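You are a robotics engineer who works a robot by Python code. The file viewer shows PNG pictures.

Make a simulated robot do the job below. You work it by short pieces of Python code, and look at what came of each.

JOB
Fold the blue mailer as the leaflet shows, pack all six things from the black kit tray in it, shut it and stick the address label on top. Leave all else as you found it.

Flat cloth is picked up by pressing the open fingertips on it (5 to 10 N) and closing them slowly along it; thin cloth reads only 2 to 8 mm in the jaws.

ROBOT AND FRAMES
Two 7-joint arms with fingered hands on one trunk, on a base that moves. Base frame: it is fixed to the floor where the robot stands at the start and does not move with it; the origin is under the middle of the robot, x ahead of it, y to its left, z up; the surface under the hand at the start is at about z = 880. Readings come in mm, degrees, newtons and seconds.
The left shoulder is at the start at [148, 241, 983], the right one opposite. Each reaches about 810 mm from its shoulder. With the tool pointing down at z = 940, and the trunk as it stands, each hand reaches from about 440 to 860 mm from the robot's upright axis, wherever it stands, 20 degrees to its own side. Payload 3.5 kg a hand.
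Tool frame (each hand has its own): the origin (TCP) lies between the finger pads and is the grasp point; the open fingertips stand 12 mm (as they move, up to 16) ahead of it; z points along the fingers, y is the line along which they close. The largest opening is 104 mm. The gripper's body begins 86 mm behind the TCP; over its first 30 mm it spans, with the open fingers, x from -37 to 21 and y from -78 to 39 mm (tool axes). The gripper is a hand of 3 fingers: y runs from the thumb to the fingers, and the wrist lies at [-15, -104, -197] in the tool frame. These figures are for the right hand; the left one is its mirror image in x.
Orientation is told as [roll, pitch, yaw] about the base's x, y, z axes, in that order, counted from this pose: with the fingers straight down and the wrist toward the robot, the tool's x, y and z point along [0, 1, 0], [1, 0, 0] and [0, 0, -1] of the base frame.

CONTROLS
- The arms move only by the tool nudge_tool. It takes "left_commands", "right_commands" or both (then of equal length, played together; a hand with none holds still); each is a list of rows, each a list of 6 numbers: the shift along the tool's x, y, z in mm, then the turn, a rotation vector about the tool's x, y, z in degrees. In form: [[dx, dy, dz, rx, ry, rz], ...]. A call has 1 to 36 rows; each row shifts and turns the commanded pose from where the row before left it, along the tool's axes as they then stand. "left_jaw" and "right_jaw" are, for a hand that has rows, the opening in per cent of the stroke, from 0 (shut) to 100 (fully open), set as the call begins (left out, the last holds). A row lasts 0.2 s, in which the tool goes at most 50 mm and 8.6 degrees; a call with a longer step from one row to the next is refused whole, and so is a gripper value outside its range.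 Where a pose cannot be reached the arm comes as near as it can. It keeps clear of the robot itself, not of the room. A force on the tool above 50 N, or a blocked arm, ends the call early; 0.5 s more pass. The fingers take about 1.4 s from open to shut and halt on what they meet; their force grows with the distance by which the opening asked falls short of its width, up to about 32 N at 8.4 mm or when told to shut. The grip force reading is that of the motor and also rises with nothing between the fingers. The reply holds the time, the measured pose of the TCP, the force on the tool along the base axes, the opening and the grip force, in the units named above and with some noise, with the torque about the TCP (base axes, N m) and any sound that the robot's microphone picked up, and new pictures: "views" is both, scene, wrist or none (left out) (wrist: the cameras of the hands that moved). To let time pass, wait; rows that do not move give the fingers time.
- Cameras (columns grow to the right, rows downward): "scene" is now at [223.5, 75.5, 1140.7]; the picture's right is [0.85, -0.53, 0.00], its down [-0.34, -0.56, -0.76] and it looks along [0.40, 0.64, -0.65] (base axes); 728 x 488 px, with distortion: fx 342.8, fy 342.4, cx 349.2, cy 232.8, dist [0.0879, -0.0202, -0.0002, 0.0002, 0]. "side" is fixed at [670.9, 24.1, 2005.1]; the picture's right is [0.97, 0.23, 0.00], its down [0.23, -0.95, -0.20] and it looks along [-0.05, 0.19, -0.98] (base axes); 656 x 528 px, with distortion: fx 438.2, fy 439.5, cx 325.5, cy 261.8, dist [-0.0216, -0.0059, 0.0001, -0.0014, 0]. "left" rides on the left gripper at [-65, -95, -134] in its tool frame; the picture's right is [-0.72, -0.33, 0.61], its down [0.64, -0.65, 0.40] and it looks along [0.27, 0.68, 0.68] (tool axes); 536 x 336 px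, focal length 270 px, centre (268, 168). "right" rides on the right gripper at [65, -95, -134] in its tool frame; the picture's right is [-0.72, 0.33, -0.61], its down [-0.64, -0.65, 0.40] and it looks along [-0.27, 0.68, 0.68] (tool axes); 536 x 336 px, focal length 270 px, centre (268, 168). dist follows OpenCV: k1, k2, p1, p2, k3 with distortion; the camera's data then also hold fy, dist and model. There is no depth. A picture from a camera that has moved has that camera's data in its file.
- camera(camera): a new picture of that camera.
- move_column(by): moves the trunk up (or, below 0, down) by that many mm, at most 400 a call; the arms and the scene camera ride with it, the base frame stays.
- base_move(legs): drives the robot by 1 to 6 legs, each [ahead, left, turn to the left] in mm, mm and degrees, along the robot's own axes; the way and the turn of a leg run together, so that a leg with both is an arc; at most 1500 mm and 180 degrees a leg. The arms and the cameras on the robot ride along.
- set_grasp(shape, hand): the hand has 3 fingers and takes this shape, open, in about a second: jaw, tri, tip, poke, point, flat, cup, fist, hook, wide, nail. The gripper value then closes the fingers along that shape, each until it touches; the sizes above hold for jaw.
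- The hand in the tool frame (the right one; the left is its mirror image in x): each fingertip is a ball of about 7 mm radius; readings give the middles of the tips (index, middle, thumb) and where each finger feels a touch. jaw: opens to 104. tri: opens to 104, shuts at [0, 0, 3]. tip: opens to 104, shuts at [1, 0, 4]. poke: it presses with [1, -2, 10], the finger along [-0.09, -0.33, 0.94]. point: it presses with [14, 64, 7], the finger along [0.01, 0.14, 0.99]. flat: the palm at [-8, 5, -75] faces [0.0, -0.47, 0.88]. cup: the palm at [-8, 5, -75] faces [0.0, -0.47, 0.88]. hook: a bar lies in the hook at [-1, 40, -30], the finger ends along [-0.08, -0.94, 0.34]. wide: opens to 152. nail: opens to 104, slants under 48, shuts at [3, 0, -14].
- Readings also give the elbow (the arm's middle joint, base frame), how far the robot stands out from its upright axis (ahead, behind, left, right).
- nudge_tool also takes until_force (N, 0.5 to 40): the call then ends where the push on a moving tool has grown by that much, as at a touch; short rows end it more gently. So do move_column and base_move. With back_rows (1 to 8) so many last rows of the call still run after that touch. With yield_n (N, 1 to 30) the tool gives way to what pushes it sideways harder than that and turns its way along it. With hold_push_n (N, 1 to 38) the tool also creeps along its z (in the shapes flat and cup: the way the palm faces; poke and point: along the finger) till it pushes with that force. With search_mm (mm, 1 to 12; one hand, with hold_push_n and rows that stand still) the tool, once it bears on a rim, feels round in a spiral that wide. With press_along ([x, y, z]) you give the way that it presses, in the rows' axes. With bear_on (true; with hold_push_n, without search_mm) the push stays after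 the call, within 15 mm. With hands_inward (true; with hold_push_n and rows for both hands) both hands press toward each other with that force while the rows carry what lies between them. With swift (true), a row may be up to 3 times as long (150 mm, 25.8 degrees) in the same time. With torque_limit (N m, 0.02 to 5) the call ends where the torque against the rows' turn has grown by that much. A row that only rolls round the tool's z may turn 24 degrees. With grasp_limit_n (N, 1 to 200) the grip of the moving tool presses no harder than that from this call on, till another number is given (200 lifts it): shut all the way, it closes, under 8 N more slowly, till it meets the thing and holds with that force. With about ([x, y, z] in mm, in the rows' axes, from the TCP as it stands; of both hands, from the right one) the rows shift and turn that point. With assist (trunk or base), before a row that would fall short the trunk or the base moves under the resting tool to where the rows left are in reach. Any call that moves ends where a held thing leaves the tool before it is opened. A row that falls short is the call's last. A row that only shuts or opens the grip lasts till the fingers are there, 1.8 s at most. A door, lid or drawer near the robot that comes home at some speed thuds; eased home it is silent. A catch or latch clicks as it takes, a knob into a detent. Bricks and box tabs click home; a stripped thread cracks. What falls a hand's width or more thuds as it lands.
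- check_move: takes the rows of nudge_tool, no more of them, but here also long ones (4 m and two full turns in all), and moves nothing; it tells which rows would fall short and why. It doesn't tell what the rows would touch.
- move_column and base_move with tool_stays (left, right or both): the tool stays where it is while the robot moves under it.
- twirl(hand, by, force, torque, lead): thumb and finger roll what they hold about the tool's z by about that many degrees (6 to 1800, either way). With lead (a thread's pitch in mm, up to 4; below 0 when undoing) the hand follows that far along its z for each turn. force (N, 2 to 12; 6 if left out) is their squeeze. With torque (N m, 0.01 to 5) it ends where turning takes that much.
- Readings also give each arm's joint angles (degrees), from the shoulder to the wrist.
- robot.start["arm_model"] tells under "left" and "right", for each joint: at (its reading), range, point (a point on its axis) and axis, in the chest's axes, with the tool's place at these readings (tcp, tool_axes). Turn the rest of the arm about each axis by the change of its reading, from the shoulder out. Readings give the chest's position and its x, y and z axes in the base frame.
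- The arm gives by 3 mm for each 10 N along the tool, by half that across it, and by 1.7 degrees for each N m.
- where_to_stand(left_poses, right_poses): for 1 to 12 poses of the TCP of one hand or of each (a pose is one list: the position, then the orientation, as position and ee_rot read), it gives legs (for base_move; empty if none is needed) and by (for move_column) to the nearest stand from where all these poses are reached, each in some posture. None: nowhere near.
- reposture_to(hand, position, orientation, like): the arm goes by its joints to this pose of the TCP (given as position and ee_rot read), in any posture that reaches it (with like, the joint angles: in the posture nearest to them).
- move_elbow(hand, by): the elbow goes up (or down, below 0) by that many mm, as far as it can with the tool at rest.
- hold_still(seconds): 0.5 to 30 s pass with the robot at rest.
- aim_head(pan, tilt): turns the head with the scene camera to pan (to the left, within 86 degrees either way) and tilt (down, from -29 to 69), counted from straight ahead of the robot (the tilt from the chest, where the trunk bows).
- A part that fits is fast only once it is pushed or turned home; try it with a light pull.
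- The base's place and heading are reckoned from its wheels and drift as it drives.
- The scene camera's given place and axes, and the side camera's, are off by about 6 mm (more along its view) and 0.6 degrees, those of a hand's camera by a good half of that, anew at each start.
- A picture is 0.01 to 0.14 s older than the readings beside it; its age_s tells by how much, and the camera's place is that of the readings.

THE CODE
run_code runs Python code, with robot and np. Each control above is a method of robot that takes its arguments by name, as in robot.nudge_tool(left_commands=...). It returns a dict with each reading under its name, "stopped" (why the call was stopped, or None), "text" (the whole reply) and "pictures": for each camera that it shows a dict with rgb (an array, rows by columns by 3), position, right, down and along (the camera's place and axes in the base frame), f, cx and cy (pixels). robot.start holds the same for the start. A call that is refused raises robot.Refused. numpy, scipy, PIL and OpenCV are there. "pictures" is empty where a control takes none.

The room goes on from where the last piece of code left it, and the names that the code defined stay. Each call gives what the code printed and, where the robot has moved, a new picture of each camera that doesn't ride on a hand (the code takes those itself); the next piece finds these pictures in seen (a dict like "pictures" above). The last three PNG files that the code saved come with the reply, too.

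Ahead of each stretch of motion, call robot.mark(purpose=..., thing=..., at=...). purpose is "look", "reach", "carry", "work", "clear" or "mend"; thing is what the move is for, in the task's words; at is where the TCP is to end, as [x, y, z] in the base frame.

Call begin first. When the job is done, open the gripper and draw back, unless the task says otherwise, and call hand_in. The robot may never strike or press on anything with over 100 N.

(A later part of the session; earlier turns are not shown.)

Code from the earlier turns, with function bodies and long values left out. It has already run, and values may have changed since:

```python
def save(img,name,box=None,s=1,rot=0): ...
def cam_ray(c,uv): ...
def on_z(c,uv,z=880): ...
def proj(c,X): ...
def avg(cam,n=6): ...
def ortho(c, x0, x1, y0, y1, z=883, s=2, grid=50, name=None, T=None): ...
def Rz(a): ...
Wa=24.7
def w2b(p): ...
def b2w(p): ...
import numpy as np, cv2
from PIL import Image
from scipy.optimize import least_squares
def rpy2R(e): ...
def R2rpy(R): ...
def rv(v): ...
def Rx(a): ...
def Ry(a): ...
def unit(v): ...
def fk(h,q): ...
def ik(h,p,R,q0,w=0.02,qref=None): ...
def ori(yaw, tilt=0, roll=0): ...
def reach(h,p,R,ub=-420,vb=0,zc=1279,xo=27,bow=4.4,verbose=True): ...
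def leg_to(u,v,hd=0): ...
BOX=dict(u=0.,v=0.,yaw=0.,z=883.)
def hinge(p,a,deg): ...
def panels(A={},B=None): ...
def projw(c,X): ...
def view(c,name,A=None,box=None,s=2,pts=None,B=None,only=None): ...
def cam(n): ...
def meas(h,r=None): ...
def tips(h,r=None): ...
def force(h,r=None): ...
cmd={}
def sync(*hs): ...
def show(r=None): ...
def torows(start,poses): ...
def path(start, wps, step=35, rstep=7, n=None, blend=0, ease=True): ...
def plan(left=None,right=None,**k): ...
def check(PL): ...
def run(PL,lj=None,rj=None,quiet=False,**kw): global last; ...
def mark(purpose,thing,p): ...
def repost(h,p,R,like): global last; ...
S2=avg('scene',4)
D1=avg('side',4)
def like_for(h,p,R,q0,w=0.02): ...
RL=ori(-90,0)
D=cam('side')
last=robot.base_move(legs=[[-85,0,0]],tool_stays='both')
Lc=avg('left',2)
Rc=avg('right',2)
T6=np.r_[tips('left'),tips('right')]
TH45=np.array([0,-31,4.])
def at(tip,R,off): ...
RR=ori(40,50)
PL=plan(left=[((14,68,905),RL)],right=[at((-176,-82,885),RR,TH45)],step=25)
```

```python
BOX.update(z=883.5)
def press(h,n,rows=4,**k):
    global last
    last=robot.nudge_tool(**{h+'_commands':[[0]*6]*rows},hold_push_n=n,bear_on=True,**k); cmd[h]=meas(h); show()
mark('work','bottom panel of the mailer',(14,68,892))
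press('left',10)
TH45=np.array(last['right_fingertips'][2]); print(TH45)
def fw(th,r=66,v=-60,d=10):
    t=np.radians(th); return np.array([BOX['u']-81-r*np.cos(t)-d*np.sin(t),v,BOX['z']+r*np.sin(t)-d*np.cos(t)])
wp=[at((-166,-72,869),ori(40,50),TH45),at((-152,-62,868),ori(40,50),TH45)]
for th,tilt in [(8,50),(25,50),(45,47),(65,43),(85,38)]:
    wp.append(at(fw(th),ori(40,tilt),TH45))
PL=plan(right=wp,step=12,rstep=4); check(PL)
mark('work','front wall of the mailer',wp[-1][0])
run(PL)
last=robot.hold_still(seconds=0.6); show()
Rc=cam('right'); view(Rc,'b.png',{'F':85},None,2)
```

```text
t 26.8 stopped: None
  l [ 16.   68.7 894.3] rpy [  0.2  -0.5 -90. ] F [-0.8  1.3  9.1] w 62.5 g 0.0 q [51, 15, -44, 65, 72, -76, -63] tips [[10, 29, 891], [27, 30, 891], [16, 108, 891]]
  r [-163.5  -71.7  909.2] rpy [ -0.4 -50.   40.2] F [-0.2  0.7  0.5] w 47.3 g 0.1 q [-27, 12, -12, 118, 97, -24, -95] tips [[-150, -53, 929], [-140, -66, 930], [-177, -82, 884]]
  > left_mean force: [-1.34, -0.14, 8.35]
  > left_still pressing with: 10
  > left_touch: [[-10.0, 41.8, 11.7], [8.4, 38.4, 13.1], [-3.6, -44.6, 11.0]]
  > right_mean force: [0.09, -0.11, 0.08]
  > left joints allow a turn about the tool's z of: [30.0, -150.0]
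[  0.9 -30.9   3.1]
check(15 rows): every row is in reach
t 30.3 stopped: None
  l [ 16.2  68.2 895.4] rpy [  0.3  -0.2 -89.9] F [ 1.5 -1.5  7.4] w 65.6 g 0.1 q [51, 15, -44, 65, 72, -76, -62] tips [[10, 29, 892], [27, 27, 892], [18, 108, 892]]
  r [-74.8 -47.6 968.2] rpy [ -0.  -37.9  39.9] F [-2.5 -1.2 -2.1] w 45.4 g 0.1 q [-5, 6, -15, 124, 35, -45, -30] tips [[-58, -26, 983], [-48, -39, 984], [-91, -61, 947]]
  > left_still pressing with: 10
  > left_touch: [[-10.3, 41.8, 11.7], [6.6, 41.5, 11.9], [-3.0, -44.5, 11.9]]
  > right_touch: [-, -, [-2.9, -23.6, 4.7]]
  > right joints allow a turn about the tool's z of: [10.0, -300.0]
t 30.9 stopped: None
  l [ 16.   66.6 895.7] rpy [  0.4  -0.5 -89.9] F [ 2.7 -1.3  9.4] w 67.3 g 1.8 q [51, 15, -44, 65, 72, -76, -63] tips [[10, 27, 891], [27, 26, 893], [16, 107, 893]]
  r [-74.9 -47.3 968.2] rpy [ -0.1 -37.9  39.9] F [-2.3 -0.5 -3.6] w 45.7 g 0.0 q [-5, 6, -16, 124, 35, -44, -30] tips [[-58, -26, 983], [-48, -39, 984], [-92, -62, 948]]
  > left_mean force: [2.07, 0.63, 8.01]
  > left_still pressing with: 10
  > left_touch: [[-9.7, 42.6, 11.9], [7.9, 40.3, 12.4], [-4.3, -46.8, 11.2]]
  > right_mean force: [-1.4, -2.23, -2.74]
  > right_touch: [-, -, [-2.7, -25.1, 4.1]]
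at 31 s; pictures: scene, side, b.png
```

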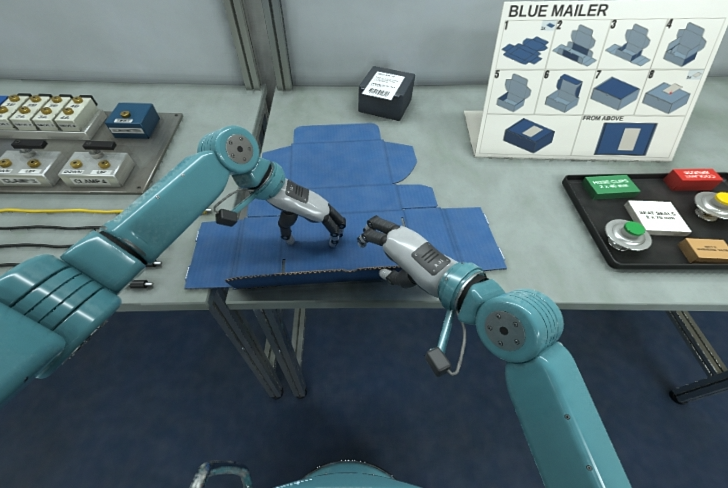

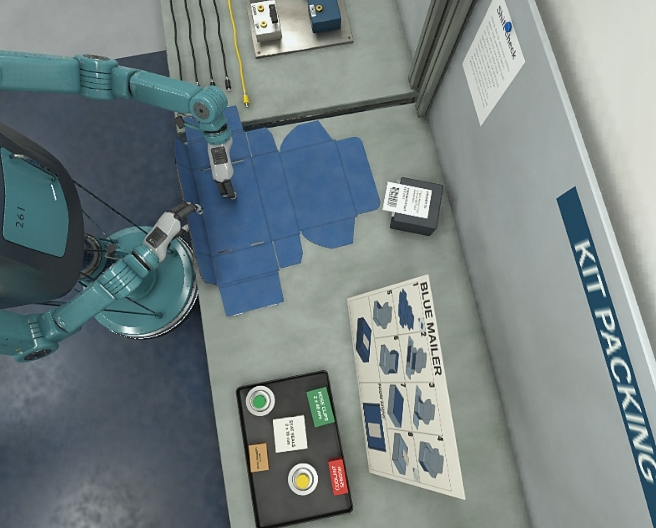

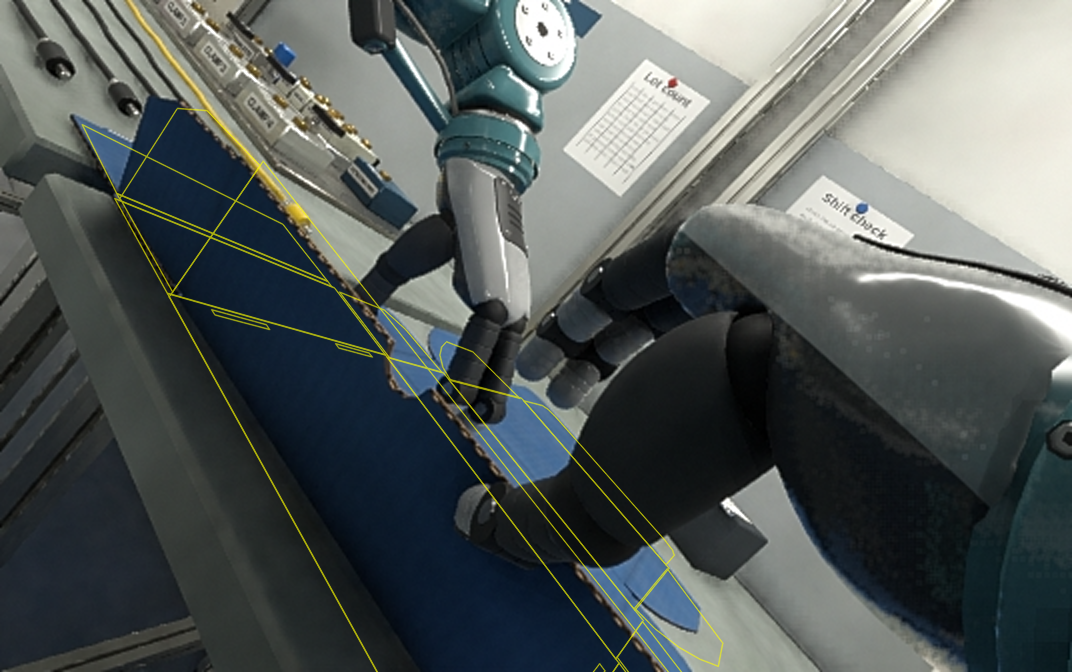

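```python
lib=r'''
from scipy.ndimage import map_coordinates
def blue(im):
    f=im.astype(float)+1; return (f[...,2]-f[...,0])/(f.sum(2))*3 - 1.2*np.maximum(0,(f[...,1]-.5*(f[...,0]+f[...,2])-2)/f.sum(2)*6)
def edge_samples(A,B,only=None):
    S=[]
    for n,(T,q) in panels(A,B).items():
        if n.startswith('slot') or (only and n not in only): continue
        cen=q.mean(0); Ti=np.linalg.inv(T)
        for i in range(len(q)):
            a,b=q[i],q[(i+1)%len(q)]; L=np.linalg.norm(b-a); m=int(L//9)
            for t in (np.arange(m)+.5)/max(m,1):
                p=a+(b-a)*t; S.append((n,Ti@np.r_[p,1],p,unit(b-a),cen))
    return S
def fit(cams,A,free=('u','v','yaw'),B=None,manual=(),win=(8,4,2.5),only=None,verbose=True):
    B=dict(B or BOX); A=dict(A)
    def unpack(x):
        a=dict(A);b=dict(B)
        for k,v in zip(free,x): (b if k in ('u','v','yaw','z') else a)[k]=v
        return a,b
    x=np.array([B[k] if k in B else A.get(k,0.) for k in free],float); x0=x.copy()
    for w in win:
        a,b=unpack(x); obs=[]
        for c in cams:
            S=edge_samples(a,b,only); p=np.array([s[2] for s in S]); uv=projw(c,p); t=projw(c,p+np.array([s[3] for s in S]))-uv; cen=projw(c,np.array([s[4] for s in S]))
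            t/=np.linalg.norm(t,axis=1)[:,None]+1e-9; nn=np.c_[t[:,1],-t[:,0]]; nn*=np.sign(((uv-cen)*nn).sum(1))[:,None]
            f=c['rgb'].astype(float); bl=blue(c['rgb']); lum=f.mean(2); d=np.arange(-w-2.5,w+2.51,.25); keep=[]
            dep=(w2b(p)-c['position'])@c['along']
            for i in range(len(S)):
                if dep[i]<30 or not(5<uv[i,0]<f.shape[1]-5 and 5<uv[i,1]<f.shape[0]-5): continue
                q=uv[i]+d[:,None]*nn[i]; pb=map_coordinates(bl,[q[:,1],q[:,0]],order=1,mode='nearest'); pr=map_coordinates(f[...,0],[q[:,1],q[:,0]],order=1,mode='nearest')
                g=pr[4:]-pr[:-4]; g[:8]=0; g[-8:]=0; j=int(np.argmax(g))+2
                if g.max()<15 or j<10 or j>len(d)-11: continue
                if pb[j-10:j-6].mean()>.35 and abs(pb[j+6:j+10].mean())<.16 and pr[j+6:j+10].mean()>85:
                    mid=(pr[j-8]+pr[j+8])/2; seg=np.maximum.accumulate(pr[j-8:j+9]); dd=np.interp(mid,seg,d[j-8:j+9])
                    keep.append((S[i][0],S[i][1],uv[i]+dd*nn[i],nn[i]))
            if keep: obs.append((c,keep))
        def res(x):
            a,b=unpack(x); PP=panels(a,b); r=[]
            for c,keep in obs:
                X=np.array([(PP[k[0]][0]@k[1])[:3] for k in keep]); r.append(((projw(c,X)-np.array([k[2] for k in keep]))*np.array([k[3] for k in keep])).sum(1))
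            for c,n,loc,px in manual:
                l=np.r_[loc,0,1] if len(loc)==2 else np.r_[loc,1]
                r.append(2*(projw(c,(PP[n][0]@l)[:3])[0]-px))
            r.append(.02*(x-x0)); return np.concatenate(r)
        s=least_squares(res,x,loss='soft_l1',f_scale=.6); x=s.x
    a,b=unpack(x)
    if verbose:
        print('fit',{k:round(float(v),1) for k,v in zip(free,x)},'n',[len(k) for c,k in obs],'med',round(float(np.median(np.abs(s.fun))),2))
        if manual: print('  manual res',np.round(s.fun[-len(free)-2*len(manual):-len(free)]/2,1))
    return a,b
'''
open('lib2.py','w').write(lib); exec(lib)
print('flat, side',); a,b=fit([D1],{},B=dict(u=0,v=0,yaw=0,z=883))
print('flat, scene'); a,b=fit([S2],{},B=dict(u=3,v=0,yaw=0,z=883))
D=cam('side'); Sc=cam('scene')
flat=['tuck','lid','dL','dR','eBL','eBR','SR','IR','IL','SL']
a,b=fit([D],{},B=dict(u=5,v=0,yaw=5,z=883),only=flat)
a,b=fit([Sc],{},B=dict(u=10,v=0,yaw=5,z=883),only=flat)
view(Sc,'a.png',{'F':72},(170,110,530,320),3,B=b)
view(D,'b.png',None,(150,90,400,330),3)
```

```text
flat, side
fit {'u': 0.4, 'v': -0.5, 'yaw': -0.3} n [170] med 0.16
flat, scene
fit {'u': 3.8, 'v': 1.8, 'yaw': 0.2} n [174] med 0.33
fit {'u': 10.7, 'v': -1.6, 'yaw': 3.5} n [143] med 0.2
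fit {'u': 16.2, 'v': 1.8, 'yaw': 4.1} n [137] med 0.39
at 31 s; pictures: a.png, b.png
```

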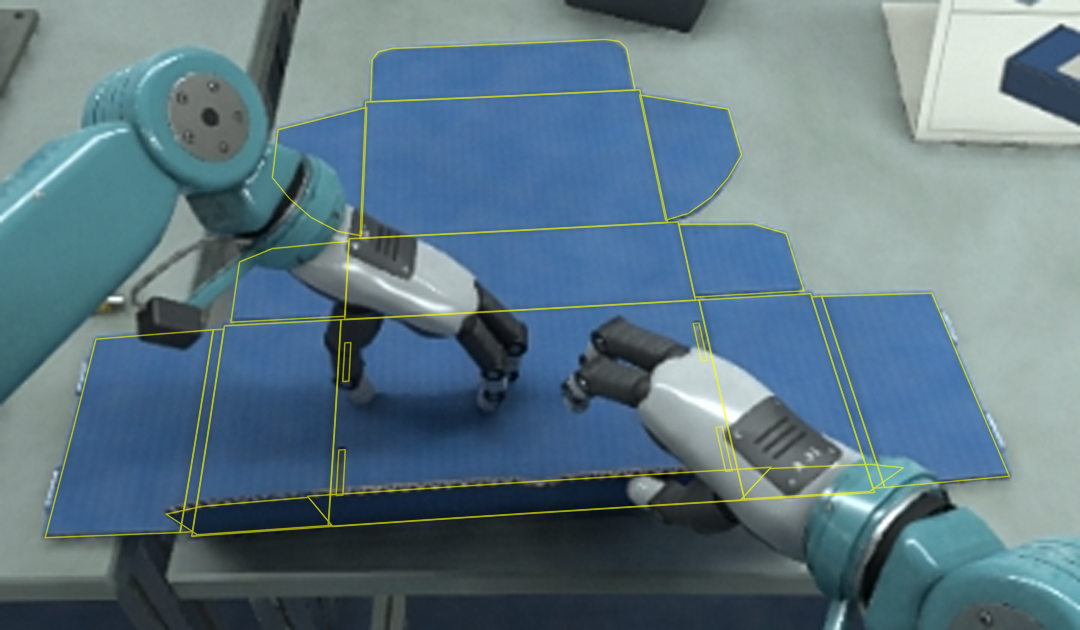

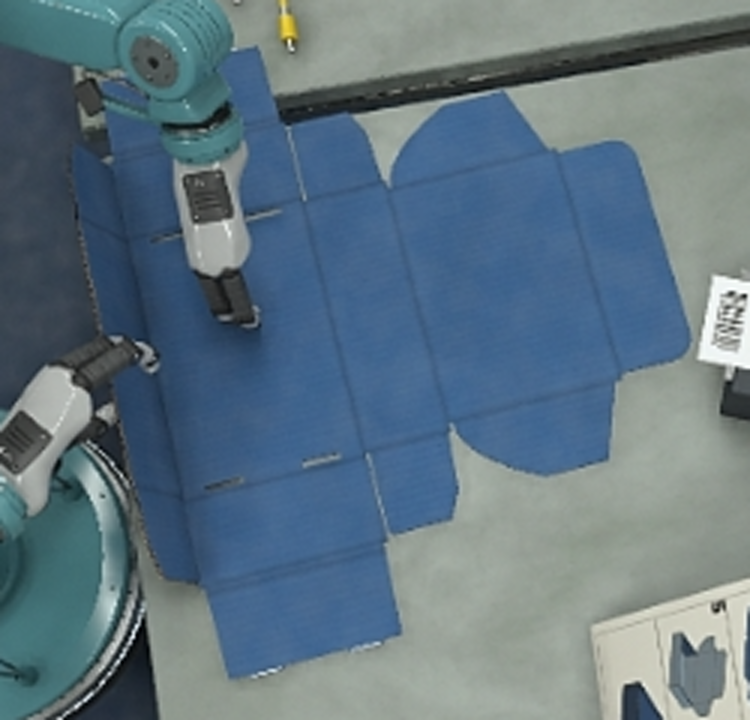

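```python
BOX.update(u=15.,v=0.5,yaw=3.9)
def bx(p):  # box frame (z from the board's top) -> W
    return Rz(BOX['yaw'])@np.array(p,float)+[BOX['u'],BOX['v'],BOX['z']]
def xb(p): return (np.array(p,float)-[BOX['u'],BOX['v'],BOX['z']])@Rz(BOX['yaw'])
def fw(th,r=68,v=-56,d=10):
    t=np.radians(th); return bx([-81-r*np.cos(t)-d*np.sin(t),v,r*np.sin(t)-d*np.cos(t)])
print(xb(tips('right')[2]))
press('left',16,rows=3)
wp=[at(fw(th),ori(40,tilt),TH45) for th,tilt in [(85,37),(100,35),(112,32),(122,30)]]
mark('work','front wall of the mailer',wp[-1][0])
run(plan(right=wp,step=10,rstep=4))
last=robot.hold_still(seconds=0.5); show()
Sc1=cam('scene'); D=cam('side'); Rc1=cam('right')
wp=[at(fw(th),ori(40,30),TH45) for th in (105,88,72)]
run(plan(right=wp,step=16,rstep=4))
Sc=cam('scene'); D2=cam('side'); Rc=cam('right')
a,b=fit([D2],{},only=flat); a,b=fit([Sc],{},only=flat)
a1=view(Sc1,None,{'F':122},(170,190,530,320),3,B=b); a2=view(Sc,None,{'F':90},(170,190,530,320),3,B=b)
Image.fromarray(np.vstack([a1,a2])).save('a.png')
view(Rc,'b.png',{'F':90},None,2,B=b,only=['F','eFL','eFR'])
```

```text
[-110.88194815  -55.35039608   64.21166561]
t 32.1 stopped: None
  l [ 16.1  67.3 895. ] rpy [  0.3  -0.3 -89.9] F [-0.4  1.4 15.9] w 58.6 g 1.3 q [52, 15, -44, 64, 72, -76, -63] tips [[11, 31, 891], [27, 30, 892], [16, 104, 892]]
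  r [-75.6 -47.  969.2] rpy [ -0.2 -37.9  40. ] F [-2.4 -0.9 -0.7] w 46.9 g 0.0 q [-5, 6, -15, 124, 35, -44, -30] tips [[-59, -26, 984], [-49, -39, 985], [-94, -62, 948]]
  > left_mean force: [-0.14, 0.73, 14.54]
  > left_still pressing with: 16
  > left_touch: [[-10.2, 37.4, 12.3], [6.2, 36.7, 11.8], [-4.0, -40.8, 11.5]]
  > right_mean force: [-1.55, -1.03, -1.69]
  > right_touch: [-, -, [-4.2, -25.7, 2.7]]
  > left joints allow a turn about the tool's z of: [30.0, -150.0]
t 34.2 stopped: None
  l [ 15.4  66.  895.1] rpy [  0.4  -0.3 -89.9] F [ 1.6 -0.6 14.5] w 59.8 g 0.6 q [51, 15, -44, 64, 72, -76, -63] tips [[10, 28, 892], [27, 26, 892], [16, 103, 892]]
  r [-15.4 -43.  964.7] rpy [  0.1 -29.9  39.7] F [-3.5  0.5  2.3] w 46.9 g 0.1 q [14, 13, -24, 114, 29, -50, -11] tips [[3, -21, 975], [13, -34, 977], [-36, -60, 947]]
  > left_still pressing with: 16
  > left_touch: [[-8.9, 40.8, 12.0], [6.8, 38.0, 12.1], [-3.3, -41.1, 10.1]]
  > right_touch: [-, -, [-5.6, -34.0, 11.8]]
  > right joints allow a turn about the tool's z of: [20.0, -280.0]
t 34.7 stopped: None
  l [ 15.3  66.  895.1] rpy [  0.4  -0.4 -89.8] F [ 2.1 -1.1 14.4] w 59.8 g 0.3 q [51, 15, -44, 65, 72, -76, -63] tips [[10, 28, 892], [27, 26, 892], [15, 103, 892]]
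  r [-15.4 -42.9 964.3] rpy [  0.2 -29.9  39.7] F [-3.9  0.2  1.7] w 47.2 g 0.1 q [14, 13, -24, 114, 29, -50, -11] tips [[3, -21, 975], [13, -34, 976], [-36, -59, 946]]
  > left_mean force: [2.05, -0.19, 14.63]
  > left_still pressing with: 16
  > left_touch: [[-8.8, 40.3, 11.3], [6.4, 37.5, 12.3], [-2.5, -40.8, 10.4]]
  > right_mean force: [-3.59, -0.64, 1.0]
  > right_touch: [-, -, [-4.6, -33.9, 11.1]]
t 36.8 stopped: None
  l [ 15.4  66.1 895.1] rpy [  0.3  -0.4 -89.8] F [ 0.5 -1.5 14.8] w 60.0 g 0.4 q [51, 15, -44, 65, 72, -76, -63] tips [[10, 28, 892], [27, 26, 892], [16, 103, 892]]
  r [-70.7 -48.5 962.9] rpy [ -0.1 -29.9  39.9] F [-0.8 -0.3 -0.5] w 47.6 g 0.0 q [3, 16, -24, 125, 24, -50, -9] tips [[-53, -26, 974], [-42, -39, 975], [-91, -65, 945]]
  > left_still pressing with: 16
  > left_touch: [[-8.6, 39.7, 13.0], [6.9, 38.4, 12.4], [-3.2, -41.2, 10.8]]
  > right joints allow a turn about the tool's z of: [20.0, -290.0]
fit {'u': 13.9, 'v': -2.7, 'yaw': 4.9} n [143] med 0.2
fit {'u': 19.0, 'v': 0.9, 'yaw': 5.5} n [135] med 0.21
at 37 s; pictures: scene, side, a.png, b.png
```

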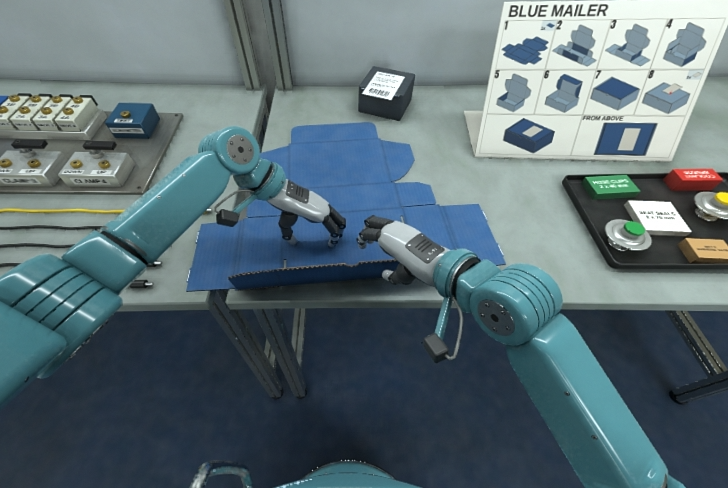

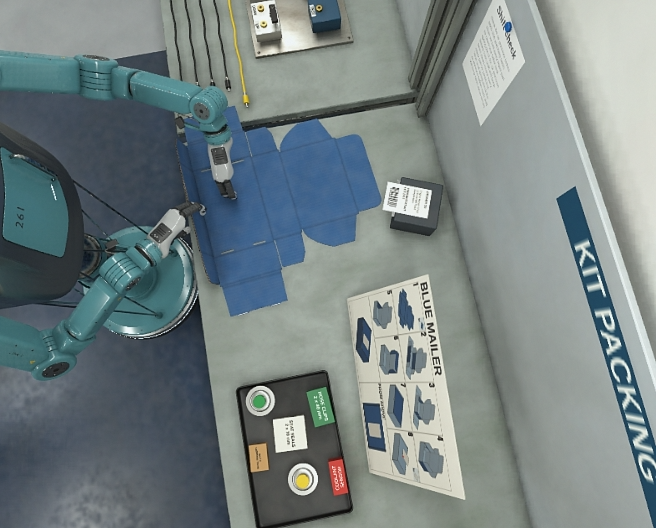

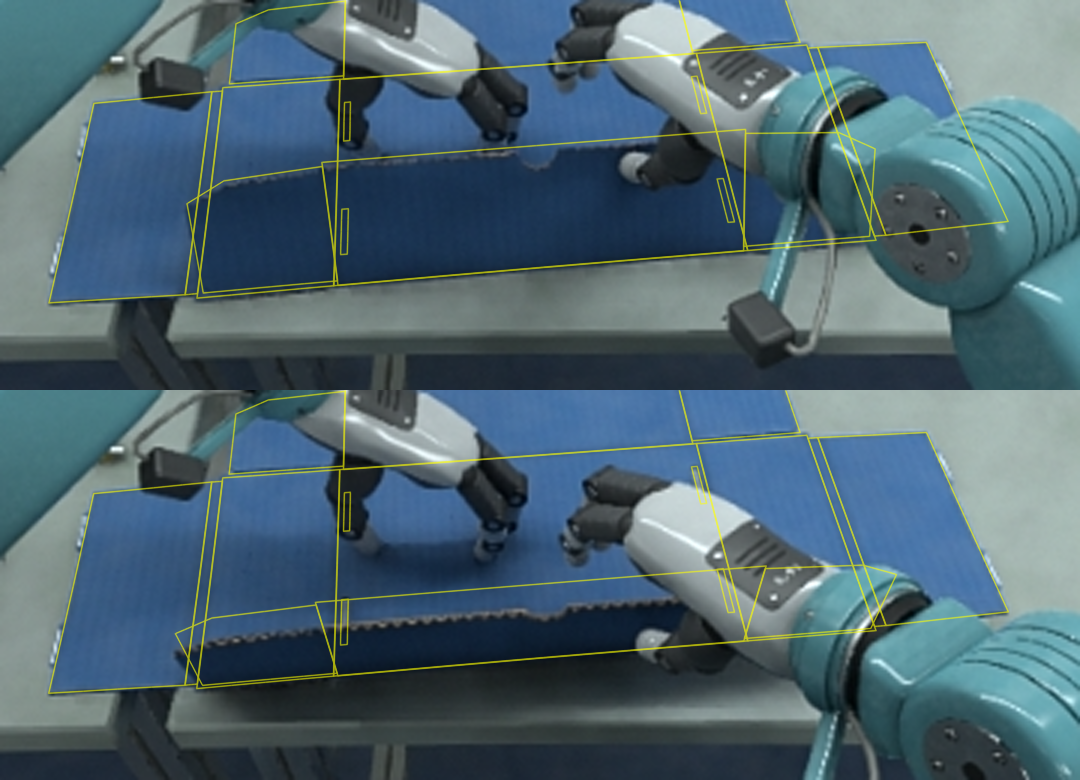

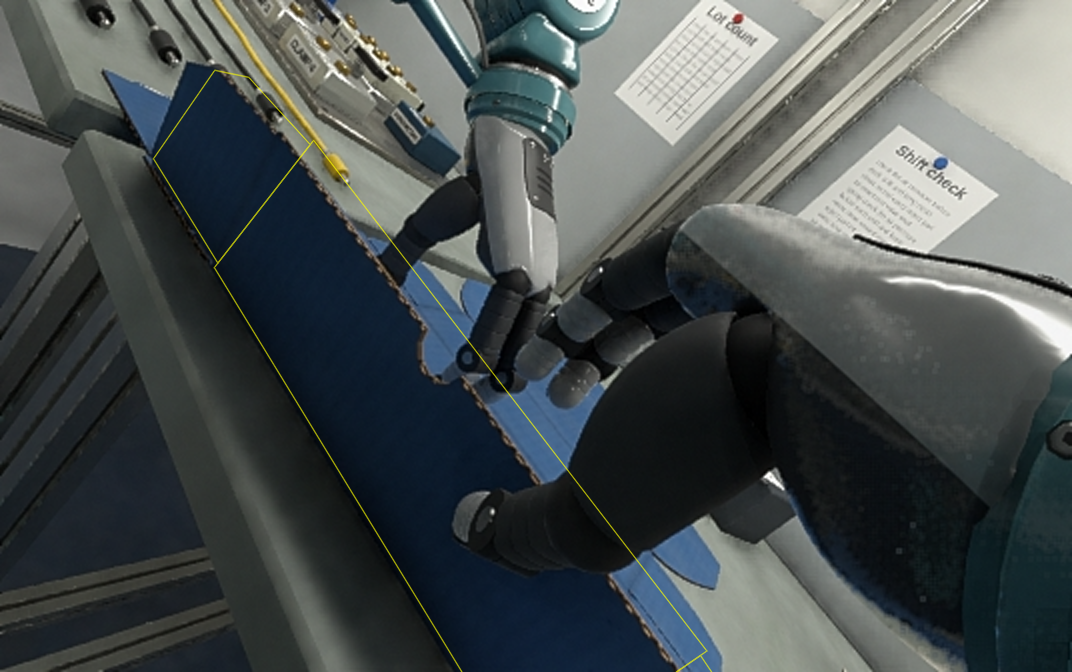

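```python
def px(box,s,x,y): return np.array([box[0]+(x+.5)/s-.5,box[1]+(y+.5)/s-.5])
def ang_from(c,panel,key,A,B,loc1,loc2,pix,rng):
    # angle at which the panel's edge loc1-loc2 passes through the pixel
    best=[]
    for t in np.arange(*rng,.25):
        T=panels({**A,key:t},B)[panel][0]; q=projw(c,np.array([(T@np.r_[l,0,1][[0,1,2,-1]] if len(l)==2 else T@np.r_[l,1])[:3] for l in (loc1,loc2)]))
        d=unit(q[1]-q[0]); e=pix-q[0]; best.append((abs(d[0]*e[1]-d[1]*e[0]),t))
    return min(best)[1]
print(ang_from(Sc,'F','F',{},b,(-159.5,60,-1.5),(-159.5,0,-1.5),px((170,190),3,450,618-390),(60,110)),ang_from(Sc1,'F','F',{},b,(-159.5,60,-1.5),(-159.5,0,-1.5),px((170,190),3,450,157),(100,140)))
BOX.update(u=18.,v=0.,yaw=5.3)
wp=[at(fw(th),ori(40,tl),TH45) for th,tl in [(90,30),(108,28),(122,25),(132,22)]]
mark('work','front wall of the mailer',wp[-1][0])
run(plan(right=wp,step=14,rstep=4))
Sc1=cam('scene')
wp=[at(fw(th),ori(40,22),TH45) for th in (112,92,78)]
run(plan(right=wp,step=18,rstep=4))
Sc=cam('scene'); D2=cam('side')
a,b=fit([D2],{},only=flat); a,b=fit([Sc],{},only=flat)
a1=view(Sc1,None,{'F':132},(170,190,530,320),3,B=b); a2=view(Sc,None,{'F':90},(170,190,530,320),3,B=b)
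Image.fromarray(np.vstack([a1,a2])).save('a.png')
```

```text
79.25 117.75
t 38.8 stopped: None
  l [ 15.3  66.1 895.1] rpy [  0.4  -0.4 -89.9] F [ 0.5 -0.7 17. ] w 60.0 g 0.7 q [51, 15, -44, 64, 72, -76, -63] tips [[10, 28, 892], [27, 26, 892], [16, 103, 892]]
  r [  2.1 -42.8 956.2] rpy [  0.1 -21.8  39.6] F [-4.8 -0.8  0.7] w 48.2 g 0.1 q [21, 13, -27, 108, 28, -58, -7] tips [[21, -20, 963], [32, -33, 964], [-21, -62, 941]]
  > left_still pressing with: 16
  > left_touch: [[-8.8, 39.5, 11.5], [7.1, 38.2, 12.3], [-2.7, -41.2, 10.9]]
  > right_touch: [-, -, [-4.9, -36.4, 10.5]]
  > right joints allow a turn about the tool's z of: [30.0, -200.0]
t 40.3 stopped: None
  l [ 15.7  66.1 895.1] rpy [  0.3  -0.3 -89.9] F [ 0.2  0.1 17.2] w 59.9 g 0.1 q [52, 15, -44, 64, 72, -76, -63] tips [[10, 28, 892], [27, 26, 892], [16, 103, 892]]
  r [-57.8 -49.4 962. ] rpy [ -0.1 -22.2  39.8] F [0.1 0.  0.5] w 46.8 g 0.1 q [12, 16, -27, 122, 23, -61, -3] tips [[-39, -26, 969], [-28, -39, 970], [-79, -67, 947]]
  > left_still pressing with: 16
  > left_touch: [[-10.5, 40.3, 11.4], [7.8, 37.2, 12.5], [-4.3, -40.6, 10.7]]
  > right joints allow a turn about the tool's z of: [30.0, -280.0]
fit {'u': 14.0, 'v': -2.7, 'yaw': 4.9} n [144] med 0.21
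fit {'u': 19.0, 'v': 0.8, 'yaw': 5.5} n [123] med 0.19
at 40 s; pictures: scene, side, a.png
```

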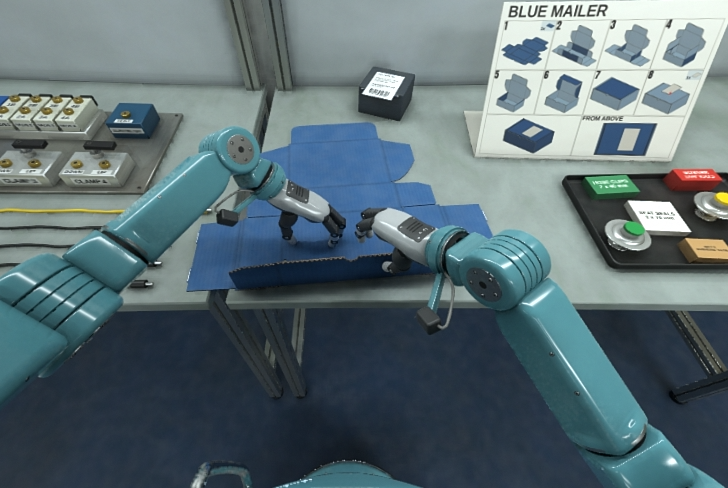

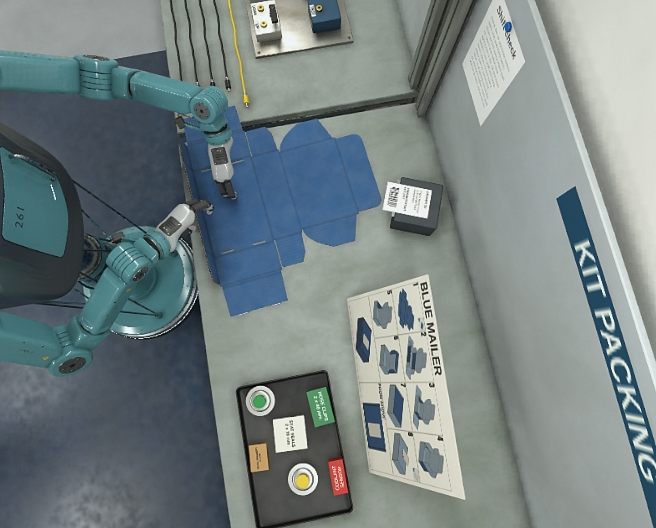

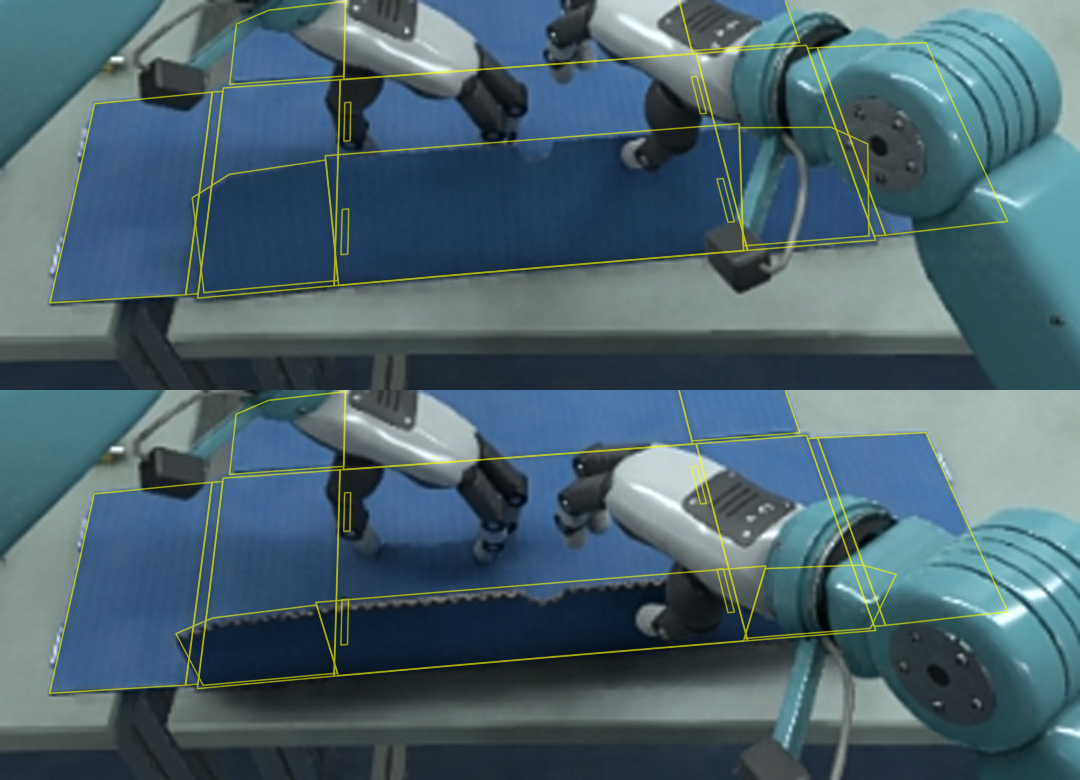

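```python
A={'F':88.}
def frame(z,y):
    z=unit(z); y=np.array(y,float); y=unit(y-z*(y@z)); return np.stack([np.cross(y,z),y,z],1)
def iks(h,poses,q0,ub=None,vb=0,zc=1277,xo=27,bow=4.4,w=.05,pr=True):
    if ub is None: C=b2w(last['chest position']); CRw=Rz(-Wa)@np.array(last['chest axes']).T
    else: C=np.array([ub+xo,vb,zc]); CRw=Ry(bow)
    q=np.array(q0,float); out=[]
    for p,R in poses:
        q,e=ik(h,CRw.T@(np.array(p)-C),CRw.T@R,q,w); pts=fk(h,q)[2]@CRw.T+C; out.append(q)
        if pr: print(np.round(q).astype(int),round(e,1),'elbow',np.round(pts[3]).astype(int),'wrist',np.round(pts[5]).astype(int))
    return out
RB=lambda:Rz(BOX['yaw'])
def lidpose(th,r,v,a,psi=0,lag=0,off=(0,24,4),d=9):
    # fingertips on the outer face of the back wall/lid plane at angle th; a: slope of tool z against the plane; psi: heading in the plane
    Rp=RB()@Ry(-th); R=RB()@Ry(-(th-lag))@ori(-90-psi,-(90-a))
    tip=bx([81,0,0])+Rp@np.array([r,v,-d]); return at(tip,R,off)
P_=[lidpose(0,105,-165,50,30,d=-4),lidpose(0,105,-165,50,15,d=-4),lidpose(15,105,-140,40,0),lidpose(40,105,-110,20,0),lidpose(85,105,-105,10,0),lidpose(110,100,-105,0,-10,15),lidpose(132,95,-105,0,-12,35)]
for ub,zc,xo,bow in [(-380,1277,27,4.4),(-380,1197,55,9)]:
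    print(ub,zc); iks('right',P_,[60,30,-50,40,30,-80,140],ub,0,zc,xo,bow)
```

```text
-380 1277
[ 62  10 -46  50  44 -91 140] 0.0 elbow [ -69 -271 1131] wrist [ 192 -169 1124]
[ 64  10 -47  46  46 -90 124] 0.0 elbow [ -65 -270 1138] wrist [ 198 -175 1124]
[ 53  20 -45  70  50 -79 113] 0.0 elbow [-102 -325 1099] wrist [ 148 -201 1118]
[ 35  29 -34  89  60 -54  97] 0.1 elbow [-176 -372 1053] wrist [  75 -251 1080]
[  6  14  -5  97  92 -43  17] 0.2 elbow [-297 -312  983] wrist [ -19 -286  986]
[  4  18  -4  98  97 -52   1] 0.0 elbow [-307 -333  988] wrist [ -28 -311  989]
[ -2  18  -2 101  99 -52  -6] 0.0 elbow [-339 -331  986] wrist [ -60 -314  971]
-380 1197
[  67   16  -44   71   48 -106  149] 0.0 elbow [ -44 -304 1055] wrist [ 192 -169 1124]
[  69   17  -46   68   51 -105  134] 0.0 elbow [ -41 -308 1063] wrist [ 198 -175 1124]
[ 60  25 -42  87  53 -92 122] 0.0 elbow [ -73 -349 1033] wrist [ 148 -201 1118]
[ 41  33 -30 105  58 -65 109] 0.1 elbow [-147 -392  984] wrist [  75 -251 1080]
[ 10  30 -13 116  82 -32  45] 0.2 elbow [-274 -384  929] wrist [ -19 -286  986]
[  6  32  -8 117  95 -41  21] 0.1 elbow [-289 -397  935] wrist [ -28 -311  989]
[ -2  32  -6 120  96 -41  14] 0.0 elbow [-325 -396  935] wrist [ -60 -314  971]
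at 40 s; pictures: none, as the robot has not moved
```

```python
def handplane(c,h,x=0,name=None,s=4,rng=(-150,30,-110,90),pose=None):
    p,R=pose or meas(h)
    T=lambda q: w2b(p+np.c_[np.full(len(q),x),q[:,1],-q[:,0]]@R.T)
    return ortho(c,-rng[1],-rng[0],rng[2],rng[3],z=0,s=s,grid=20,name=name,T=T)
Rc=avg('right',3)
handplane(Rc,'left',-8,'a.png',rng=(-200,30,-130,90));
```

```text
at 40 s; pictures: a.png
```

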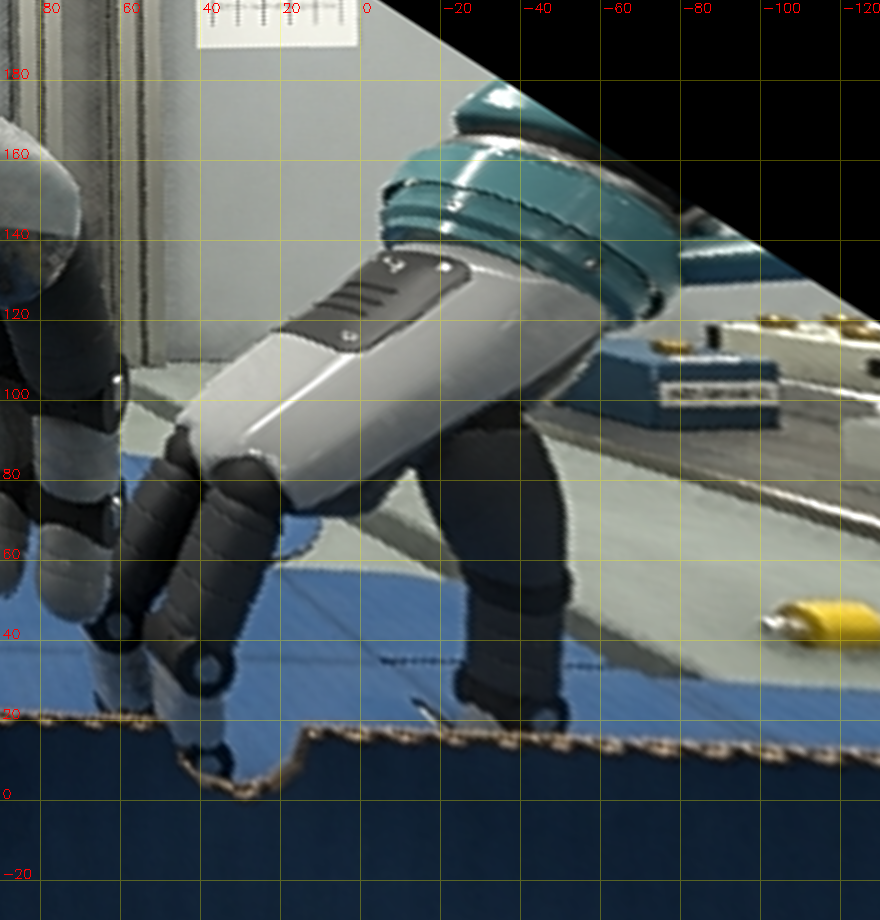

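```python
pl,Rl=lidpose(0,108,-172,50,25,d=-4)
print(pl,R2rpy(Rl))
p0,R0_=cmd['right']
pre=pl+[-120,-8,75]
wp=[(p0+[-8,-12,50],ori(35,15)),((-25,-120,1030),ori(-30,0)),((40,-150,1005),ori(-85,-22)),(pre,Rl)]
PL=plan(right=wp,step=35,rstep=7.5,blend=25); ok=check(PL)
iks('right',PL['right'][::3]+[PL['right'][-1]],last['right_joint angles']);
```

```text
[ 227.41050516 -138.91827076  905.9910804 ] [   0.    40.  -109.7]
check(26 rows): every row is in reach
[ 14  15 -27 125  22 -69   0] 0.0 elbow [-379 -307  989] wrist [-182 -167 1129]
[ 20   7 -27 129   9 -91  12] 0.0 elbow [-347 -269  993] wrist [-185 -145 1186]
[  24    1  -28  126   -7 -101   23] 0.0 elbow [-330 -235 1000] wrist [-175 -119 1202]
[  29   -5  -28  119  -20 -111   33] 0.0 elbow [-306 -207 1014] wrist [-150  -95 1217]
[  32  -17  -18  109  -39 -113   35] 0.1 elbow [-300 -145 1034] wrist [-109  -82 1228]
[  37  -21   -9   98  -42 -113   48] 8.1 elbow [-281 -132 1055] wrist [ -61  -93 1224]
[  44  -21   -1   85  -40 -113   65] 20.9 elbow [-254 -136 1077] wrist [ -12 -115 1216]
[  55  -21   12   69  -37 -113   82] 14.2 elbow [-219 -142 1116] wrist [  43 -144 1215]
[  61  -20   24   58  -31 -108   98] 0.0 elbow [-199 -154 1140] wrist [  72 -180 1204]
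[  62  -19   26   55  -30 -106  101] 0.0 elbow [-196 -158 1145] wrist [  77 -186 1199]
at 40 s; pictures: scene, side
```

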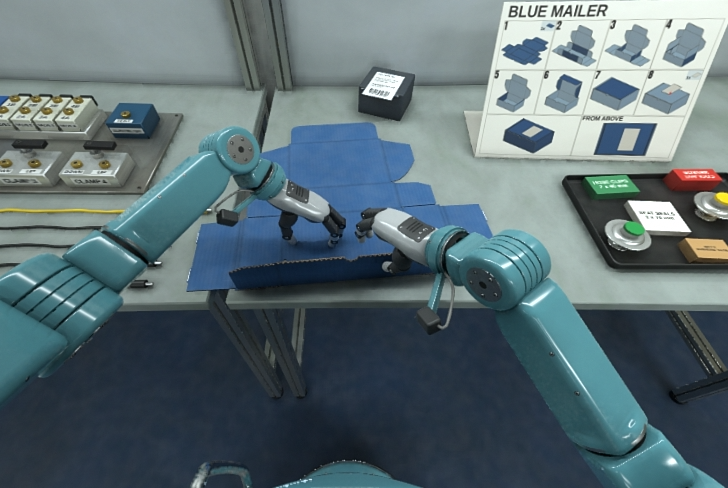

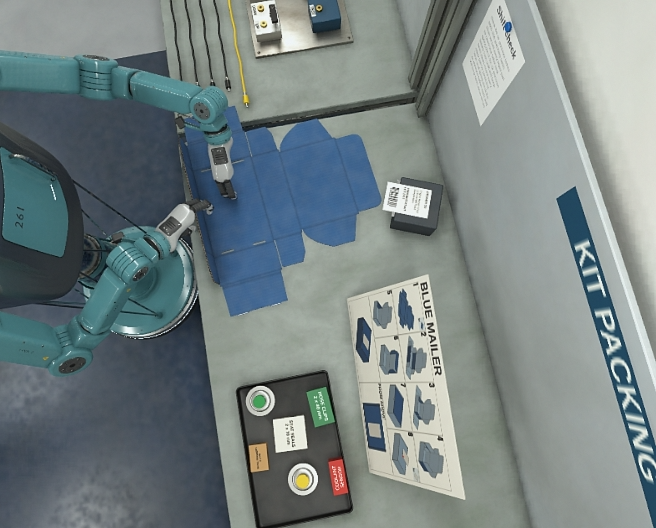

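```python
wp=[(p0+[-6,-14,48],ori(35,22)),((5,-110,1015),frame([.55,.55,-.63],[.8,-.5,0])),(pre,Rl)]
PL=plan(right=wp,step=35,rstep=7.5,blend=25); ok=check(PL)
qs=iks('right',PL['right'][::3]+[PL['right'][-1]],last['right_joint angles']);
if ok and min(q[5] for q in qs)>-112:
    mark('reach','lid of the mailer',pre)
    run(PL)
```

```text
check(27 rows): every row is in reach
[ 12  15 -26 125  22 -65  -1] 0.0 elbow [-388 -311  988] wrist [-186 -171 1122]
[ 10  10 -21 130  16 -70   9] 0.0 elbow [-399 -285  981] wrist [-198 -179 1144]
[  5   2 -15 129   9 -65  18] 0.0 elbow [-423 -244  974] wrist [-199 -181 1130]
[  2  -9 -10 128   1 -62  28] 0.0 elbow [-437 -194  977] wrist [-198 -176 1120]
[  1 -20  -5 125  -8 -59  39] 0.0 elbow [-441 -139  992] wrist [-192 -165 1116]
[ 10 -21  -6 120 -20 -71  59] 0.0 elbow [-400 -133  999] wrist [-158 -151 1139]
[ 23 -21  -3 109 -25 -88  73] 0.0 elbow [-337 -135 1019] wrist [-101 -146 1169]
[  37  -21    4   94  -26 -101   85] 0.0 elbow [-277 -138 1054] wrist [ -33 -153 1191]
[  52  -19   14   71  -25 -107   97] 0.0 elbow [-223 -152 1104] wrist [  39 -172 1200]
[  61  -16   19   55  -23 -107  104] 0.0 elbow [-195 -169 1138] wrist [  77 -186 1199]
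t 46.1 stopped: None
  l [ 15.4  66.2 895.1] rpy [  0.3  -0.3 -89.9] F [ 1.2 -0.3 15.8] w 60.2 g 0.9 q [51, 15, -44, 64, 72, -76, -63] tips [[10, 28, 892], [27, 26, 892], [16, 103, 892]]
  r [ 109.9 -147.5  980. ] rpy [ 1.000e-01  4.010e+01 -1.099e+02] F [ 0.4 -0.4 -0.6] w 47.0 g 0.1 q [64, 8, -33, 54, 36, -103, 132] tips [[109, -168, 957], [93, -163, 958], [119, -123, 997]]
  > left_still pressing with: 16
  > left_touch: [[-8.3, 41.2, 12.0], [7.8, 39.1, 12.3], [-2.6, -42.0, 10.9]]
  > right joints allow a turn about the tool's z of: [20.0, -120.0]
at 46 s; pictures: scene, side
```

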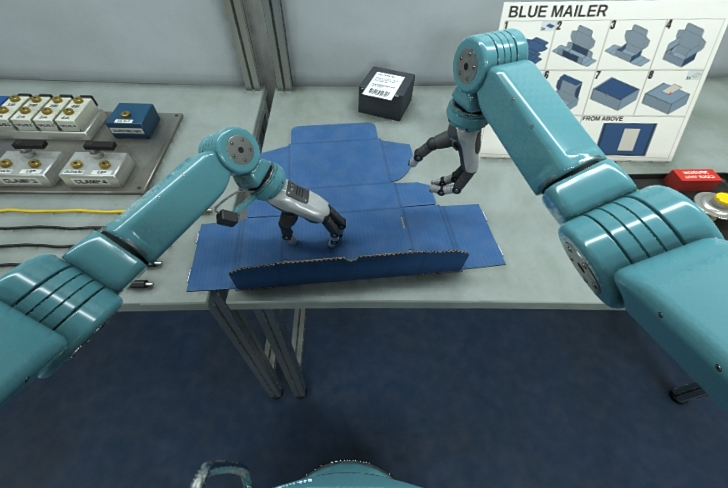

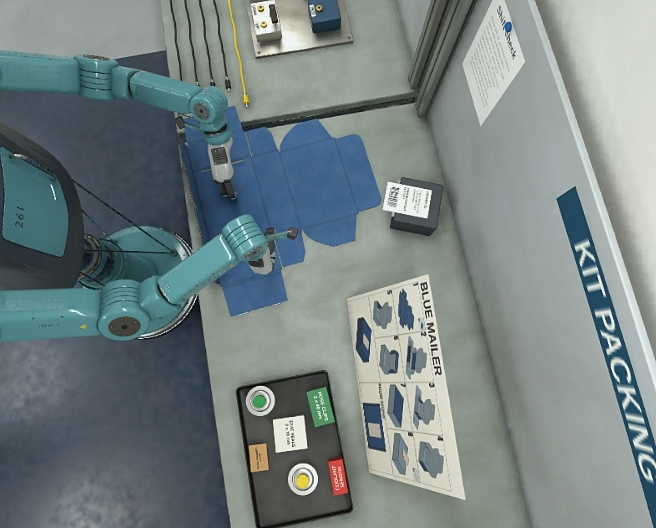

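```python
mark('reach','lid of the mailer',meas('right')[0]+[115,0,0])
last=robot.base_move(legs=[[115,0,0]],tool_stays='left'); sync('right'); show()
last=robot.set_grasp(shape='nail',hand='right'); show(); print(last['right_fingertips'])
Sc=avg('scene',3); Lc=avg('left',2); Rc=avg('right',2); D=cam('side')
a,b=fit([D],A,only=flat); a,b=fit([Sc],A,only=flat)
view(Rc,'b.png',A,None,2,tips('right'),B=b); view(Lc,'a.png',A,None,2,tips('right'),B=b)
```

```text
t 49.0 stopped: None
  l [ 15.   69.3 894.3] rpy [  0.2  -0.3 -89.8] F [-0.1 -0.9 17.1] w 60.6 g 1.1 q [35, 27, -44, 100, 67, -76, -45] tips [[9, 31, 891], [27, 29, 891], [15, 108, 891]]
  r [ 224.3 -145.9  980.2] rpy [   0.3   40.1 -109.6] F [-0.5  0.2 -0.1] w 47.0 g 0.0 q [64, 8, -33, 54, 36, -103, 132] tips [[223, -166, 958], [207, -162, 958], [233, -121, 998]]
  > left_still pressing with: 16
  > left_touch: [[-10.2, 39.7, 11.6], [7.5, 38.6, 12.6], [-3.6, -41.6, 10.3]]
t 50.0 stopped: None
  l [ 14.9  69.5 894.3] rpy [  0.2  -0.3 -89.8] F [ 0.5 -1.  15.7] w 60.6 g 0.1 q [35, 27, -44, 100, 67, -76, -45] tips [[9, 31, 891], [26, 30, 891], [15, 108, 891]]
  r [ 224.6 -145.8  980.1] rpy [   0.3   40.1 -109.6] F [ 0.2 -0.8  0.2] w 92.7 g 0.0 q [64, 8, -33, 55, 36, -103, 132] tips [[211, -186, 941], [208, -165, 1014], [240, -102, 1016]]
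  > left_still pressing with: 16
  > left_touch: [[-11.1, 41.0, 11.4], [7.8, 39.6, 12.2], [-4.2, -42.3, 11.2]]
[[0.5, 58.0, 2.5], [-8.8, -4.0, -41.5], [0.0, -58.8, 2.1]]
fit {'u': 13.9, 'v': -2.6, 'yaw': 4.9} n [128] med 0.22
fit {'u': 17.6, 'v': 2.8, 'yaw': 5.6} n [143] med 0.29
at 56 s; pictures: scene, side, b.png, a.png
```

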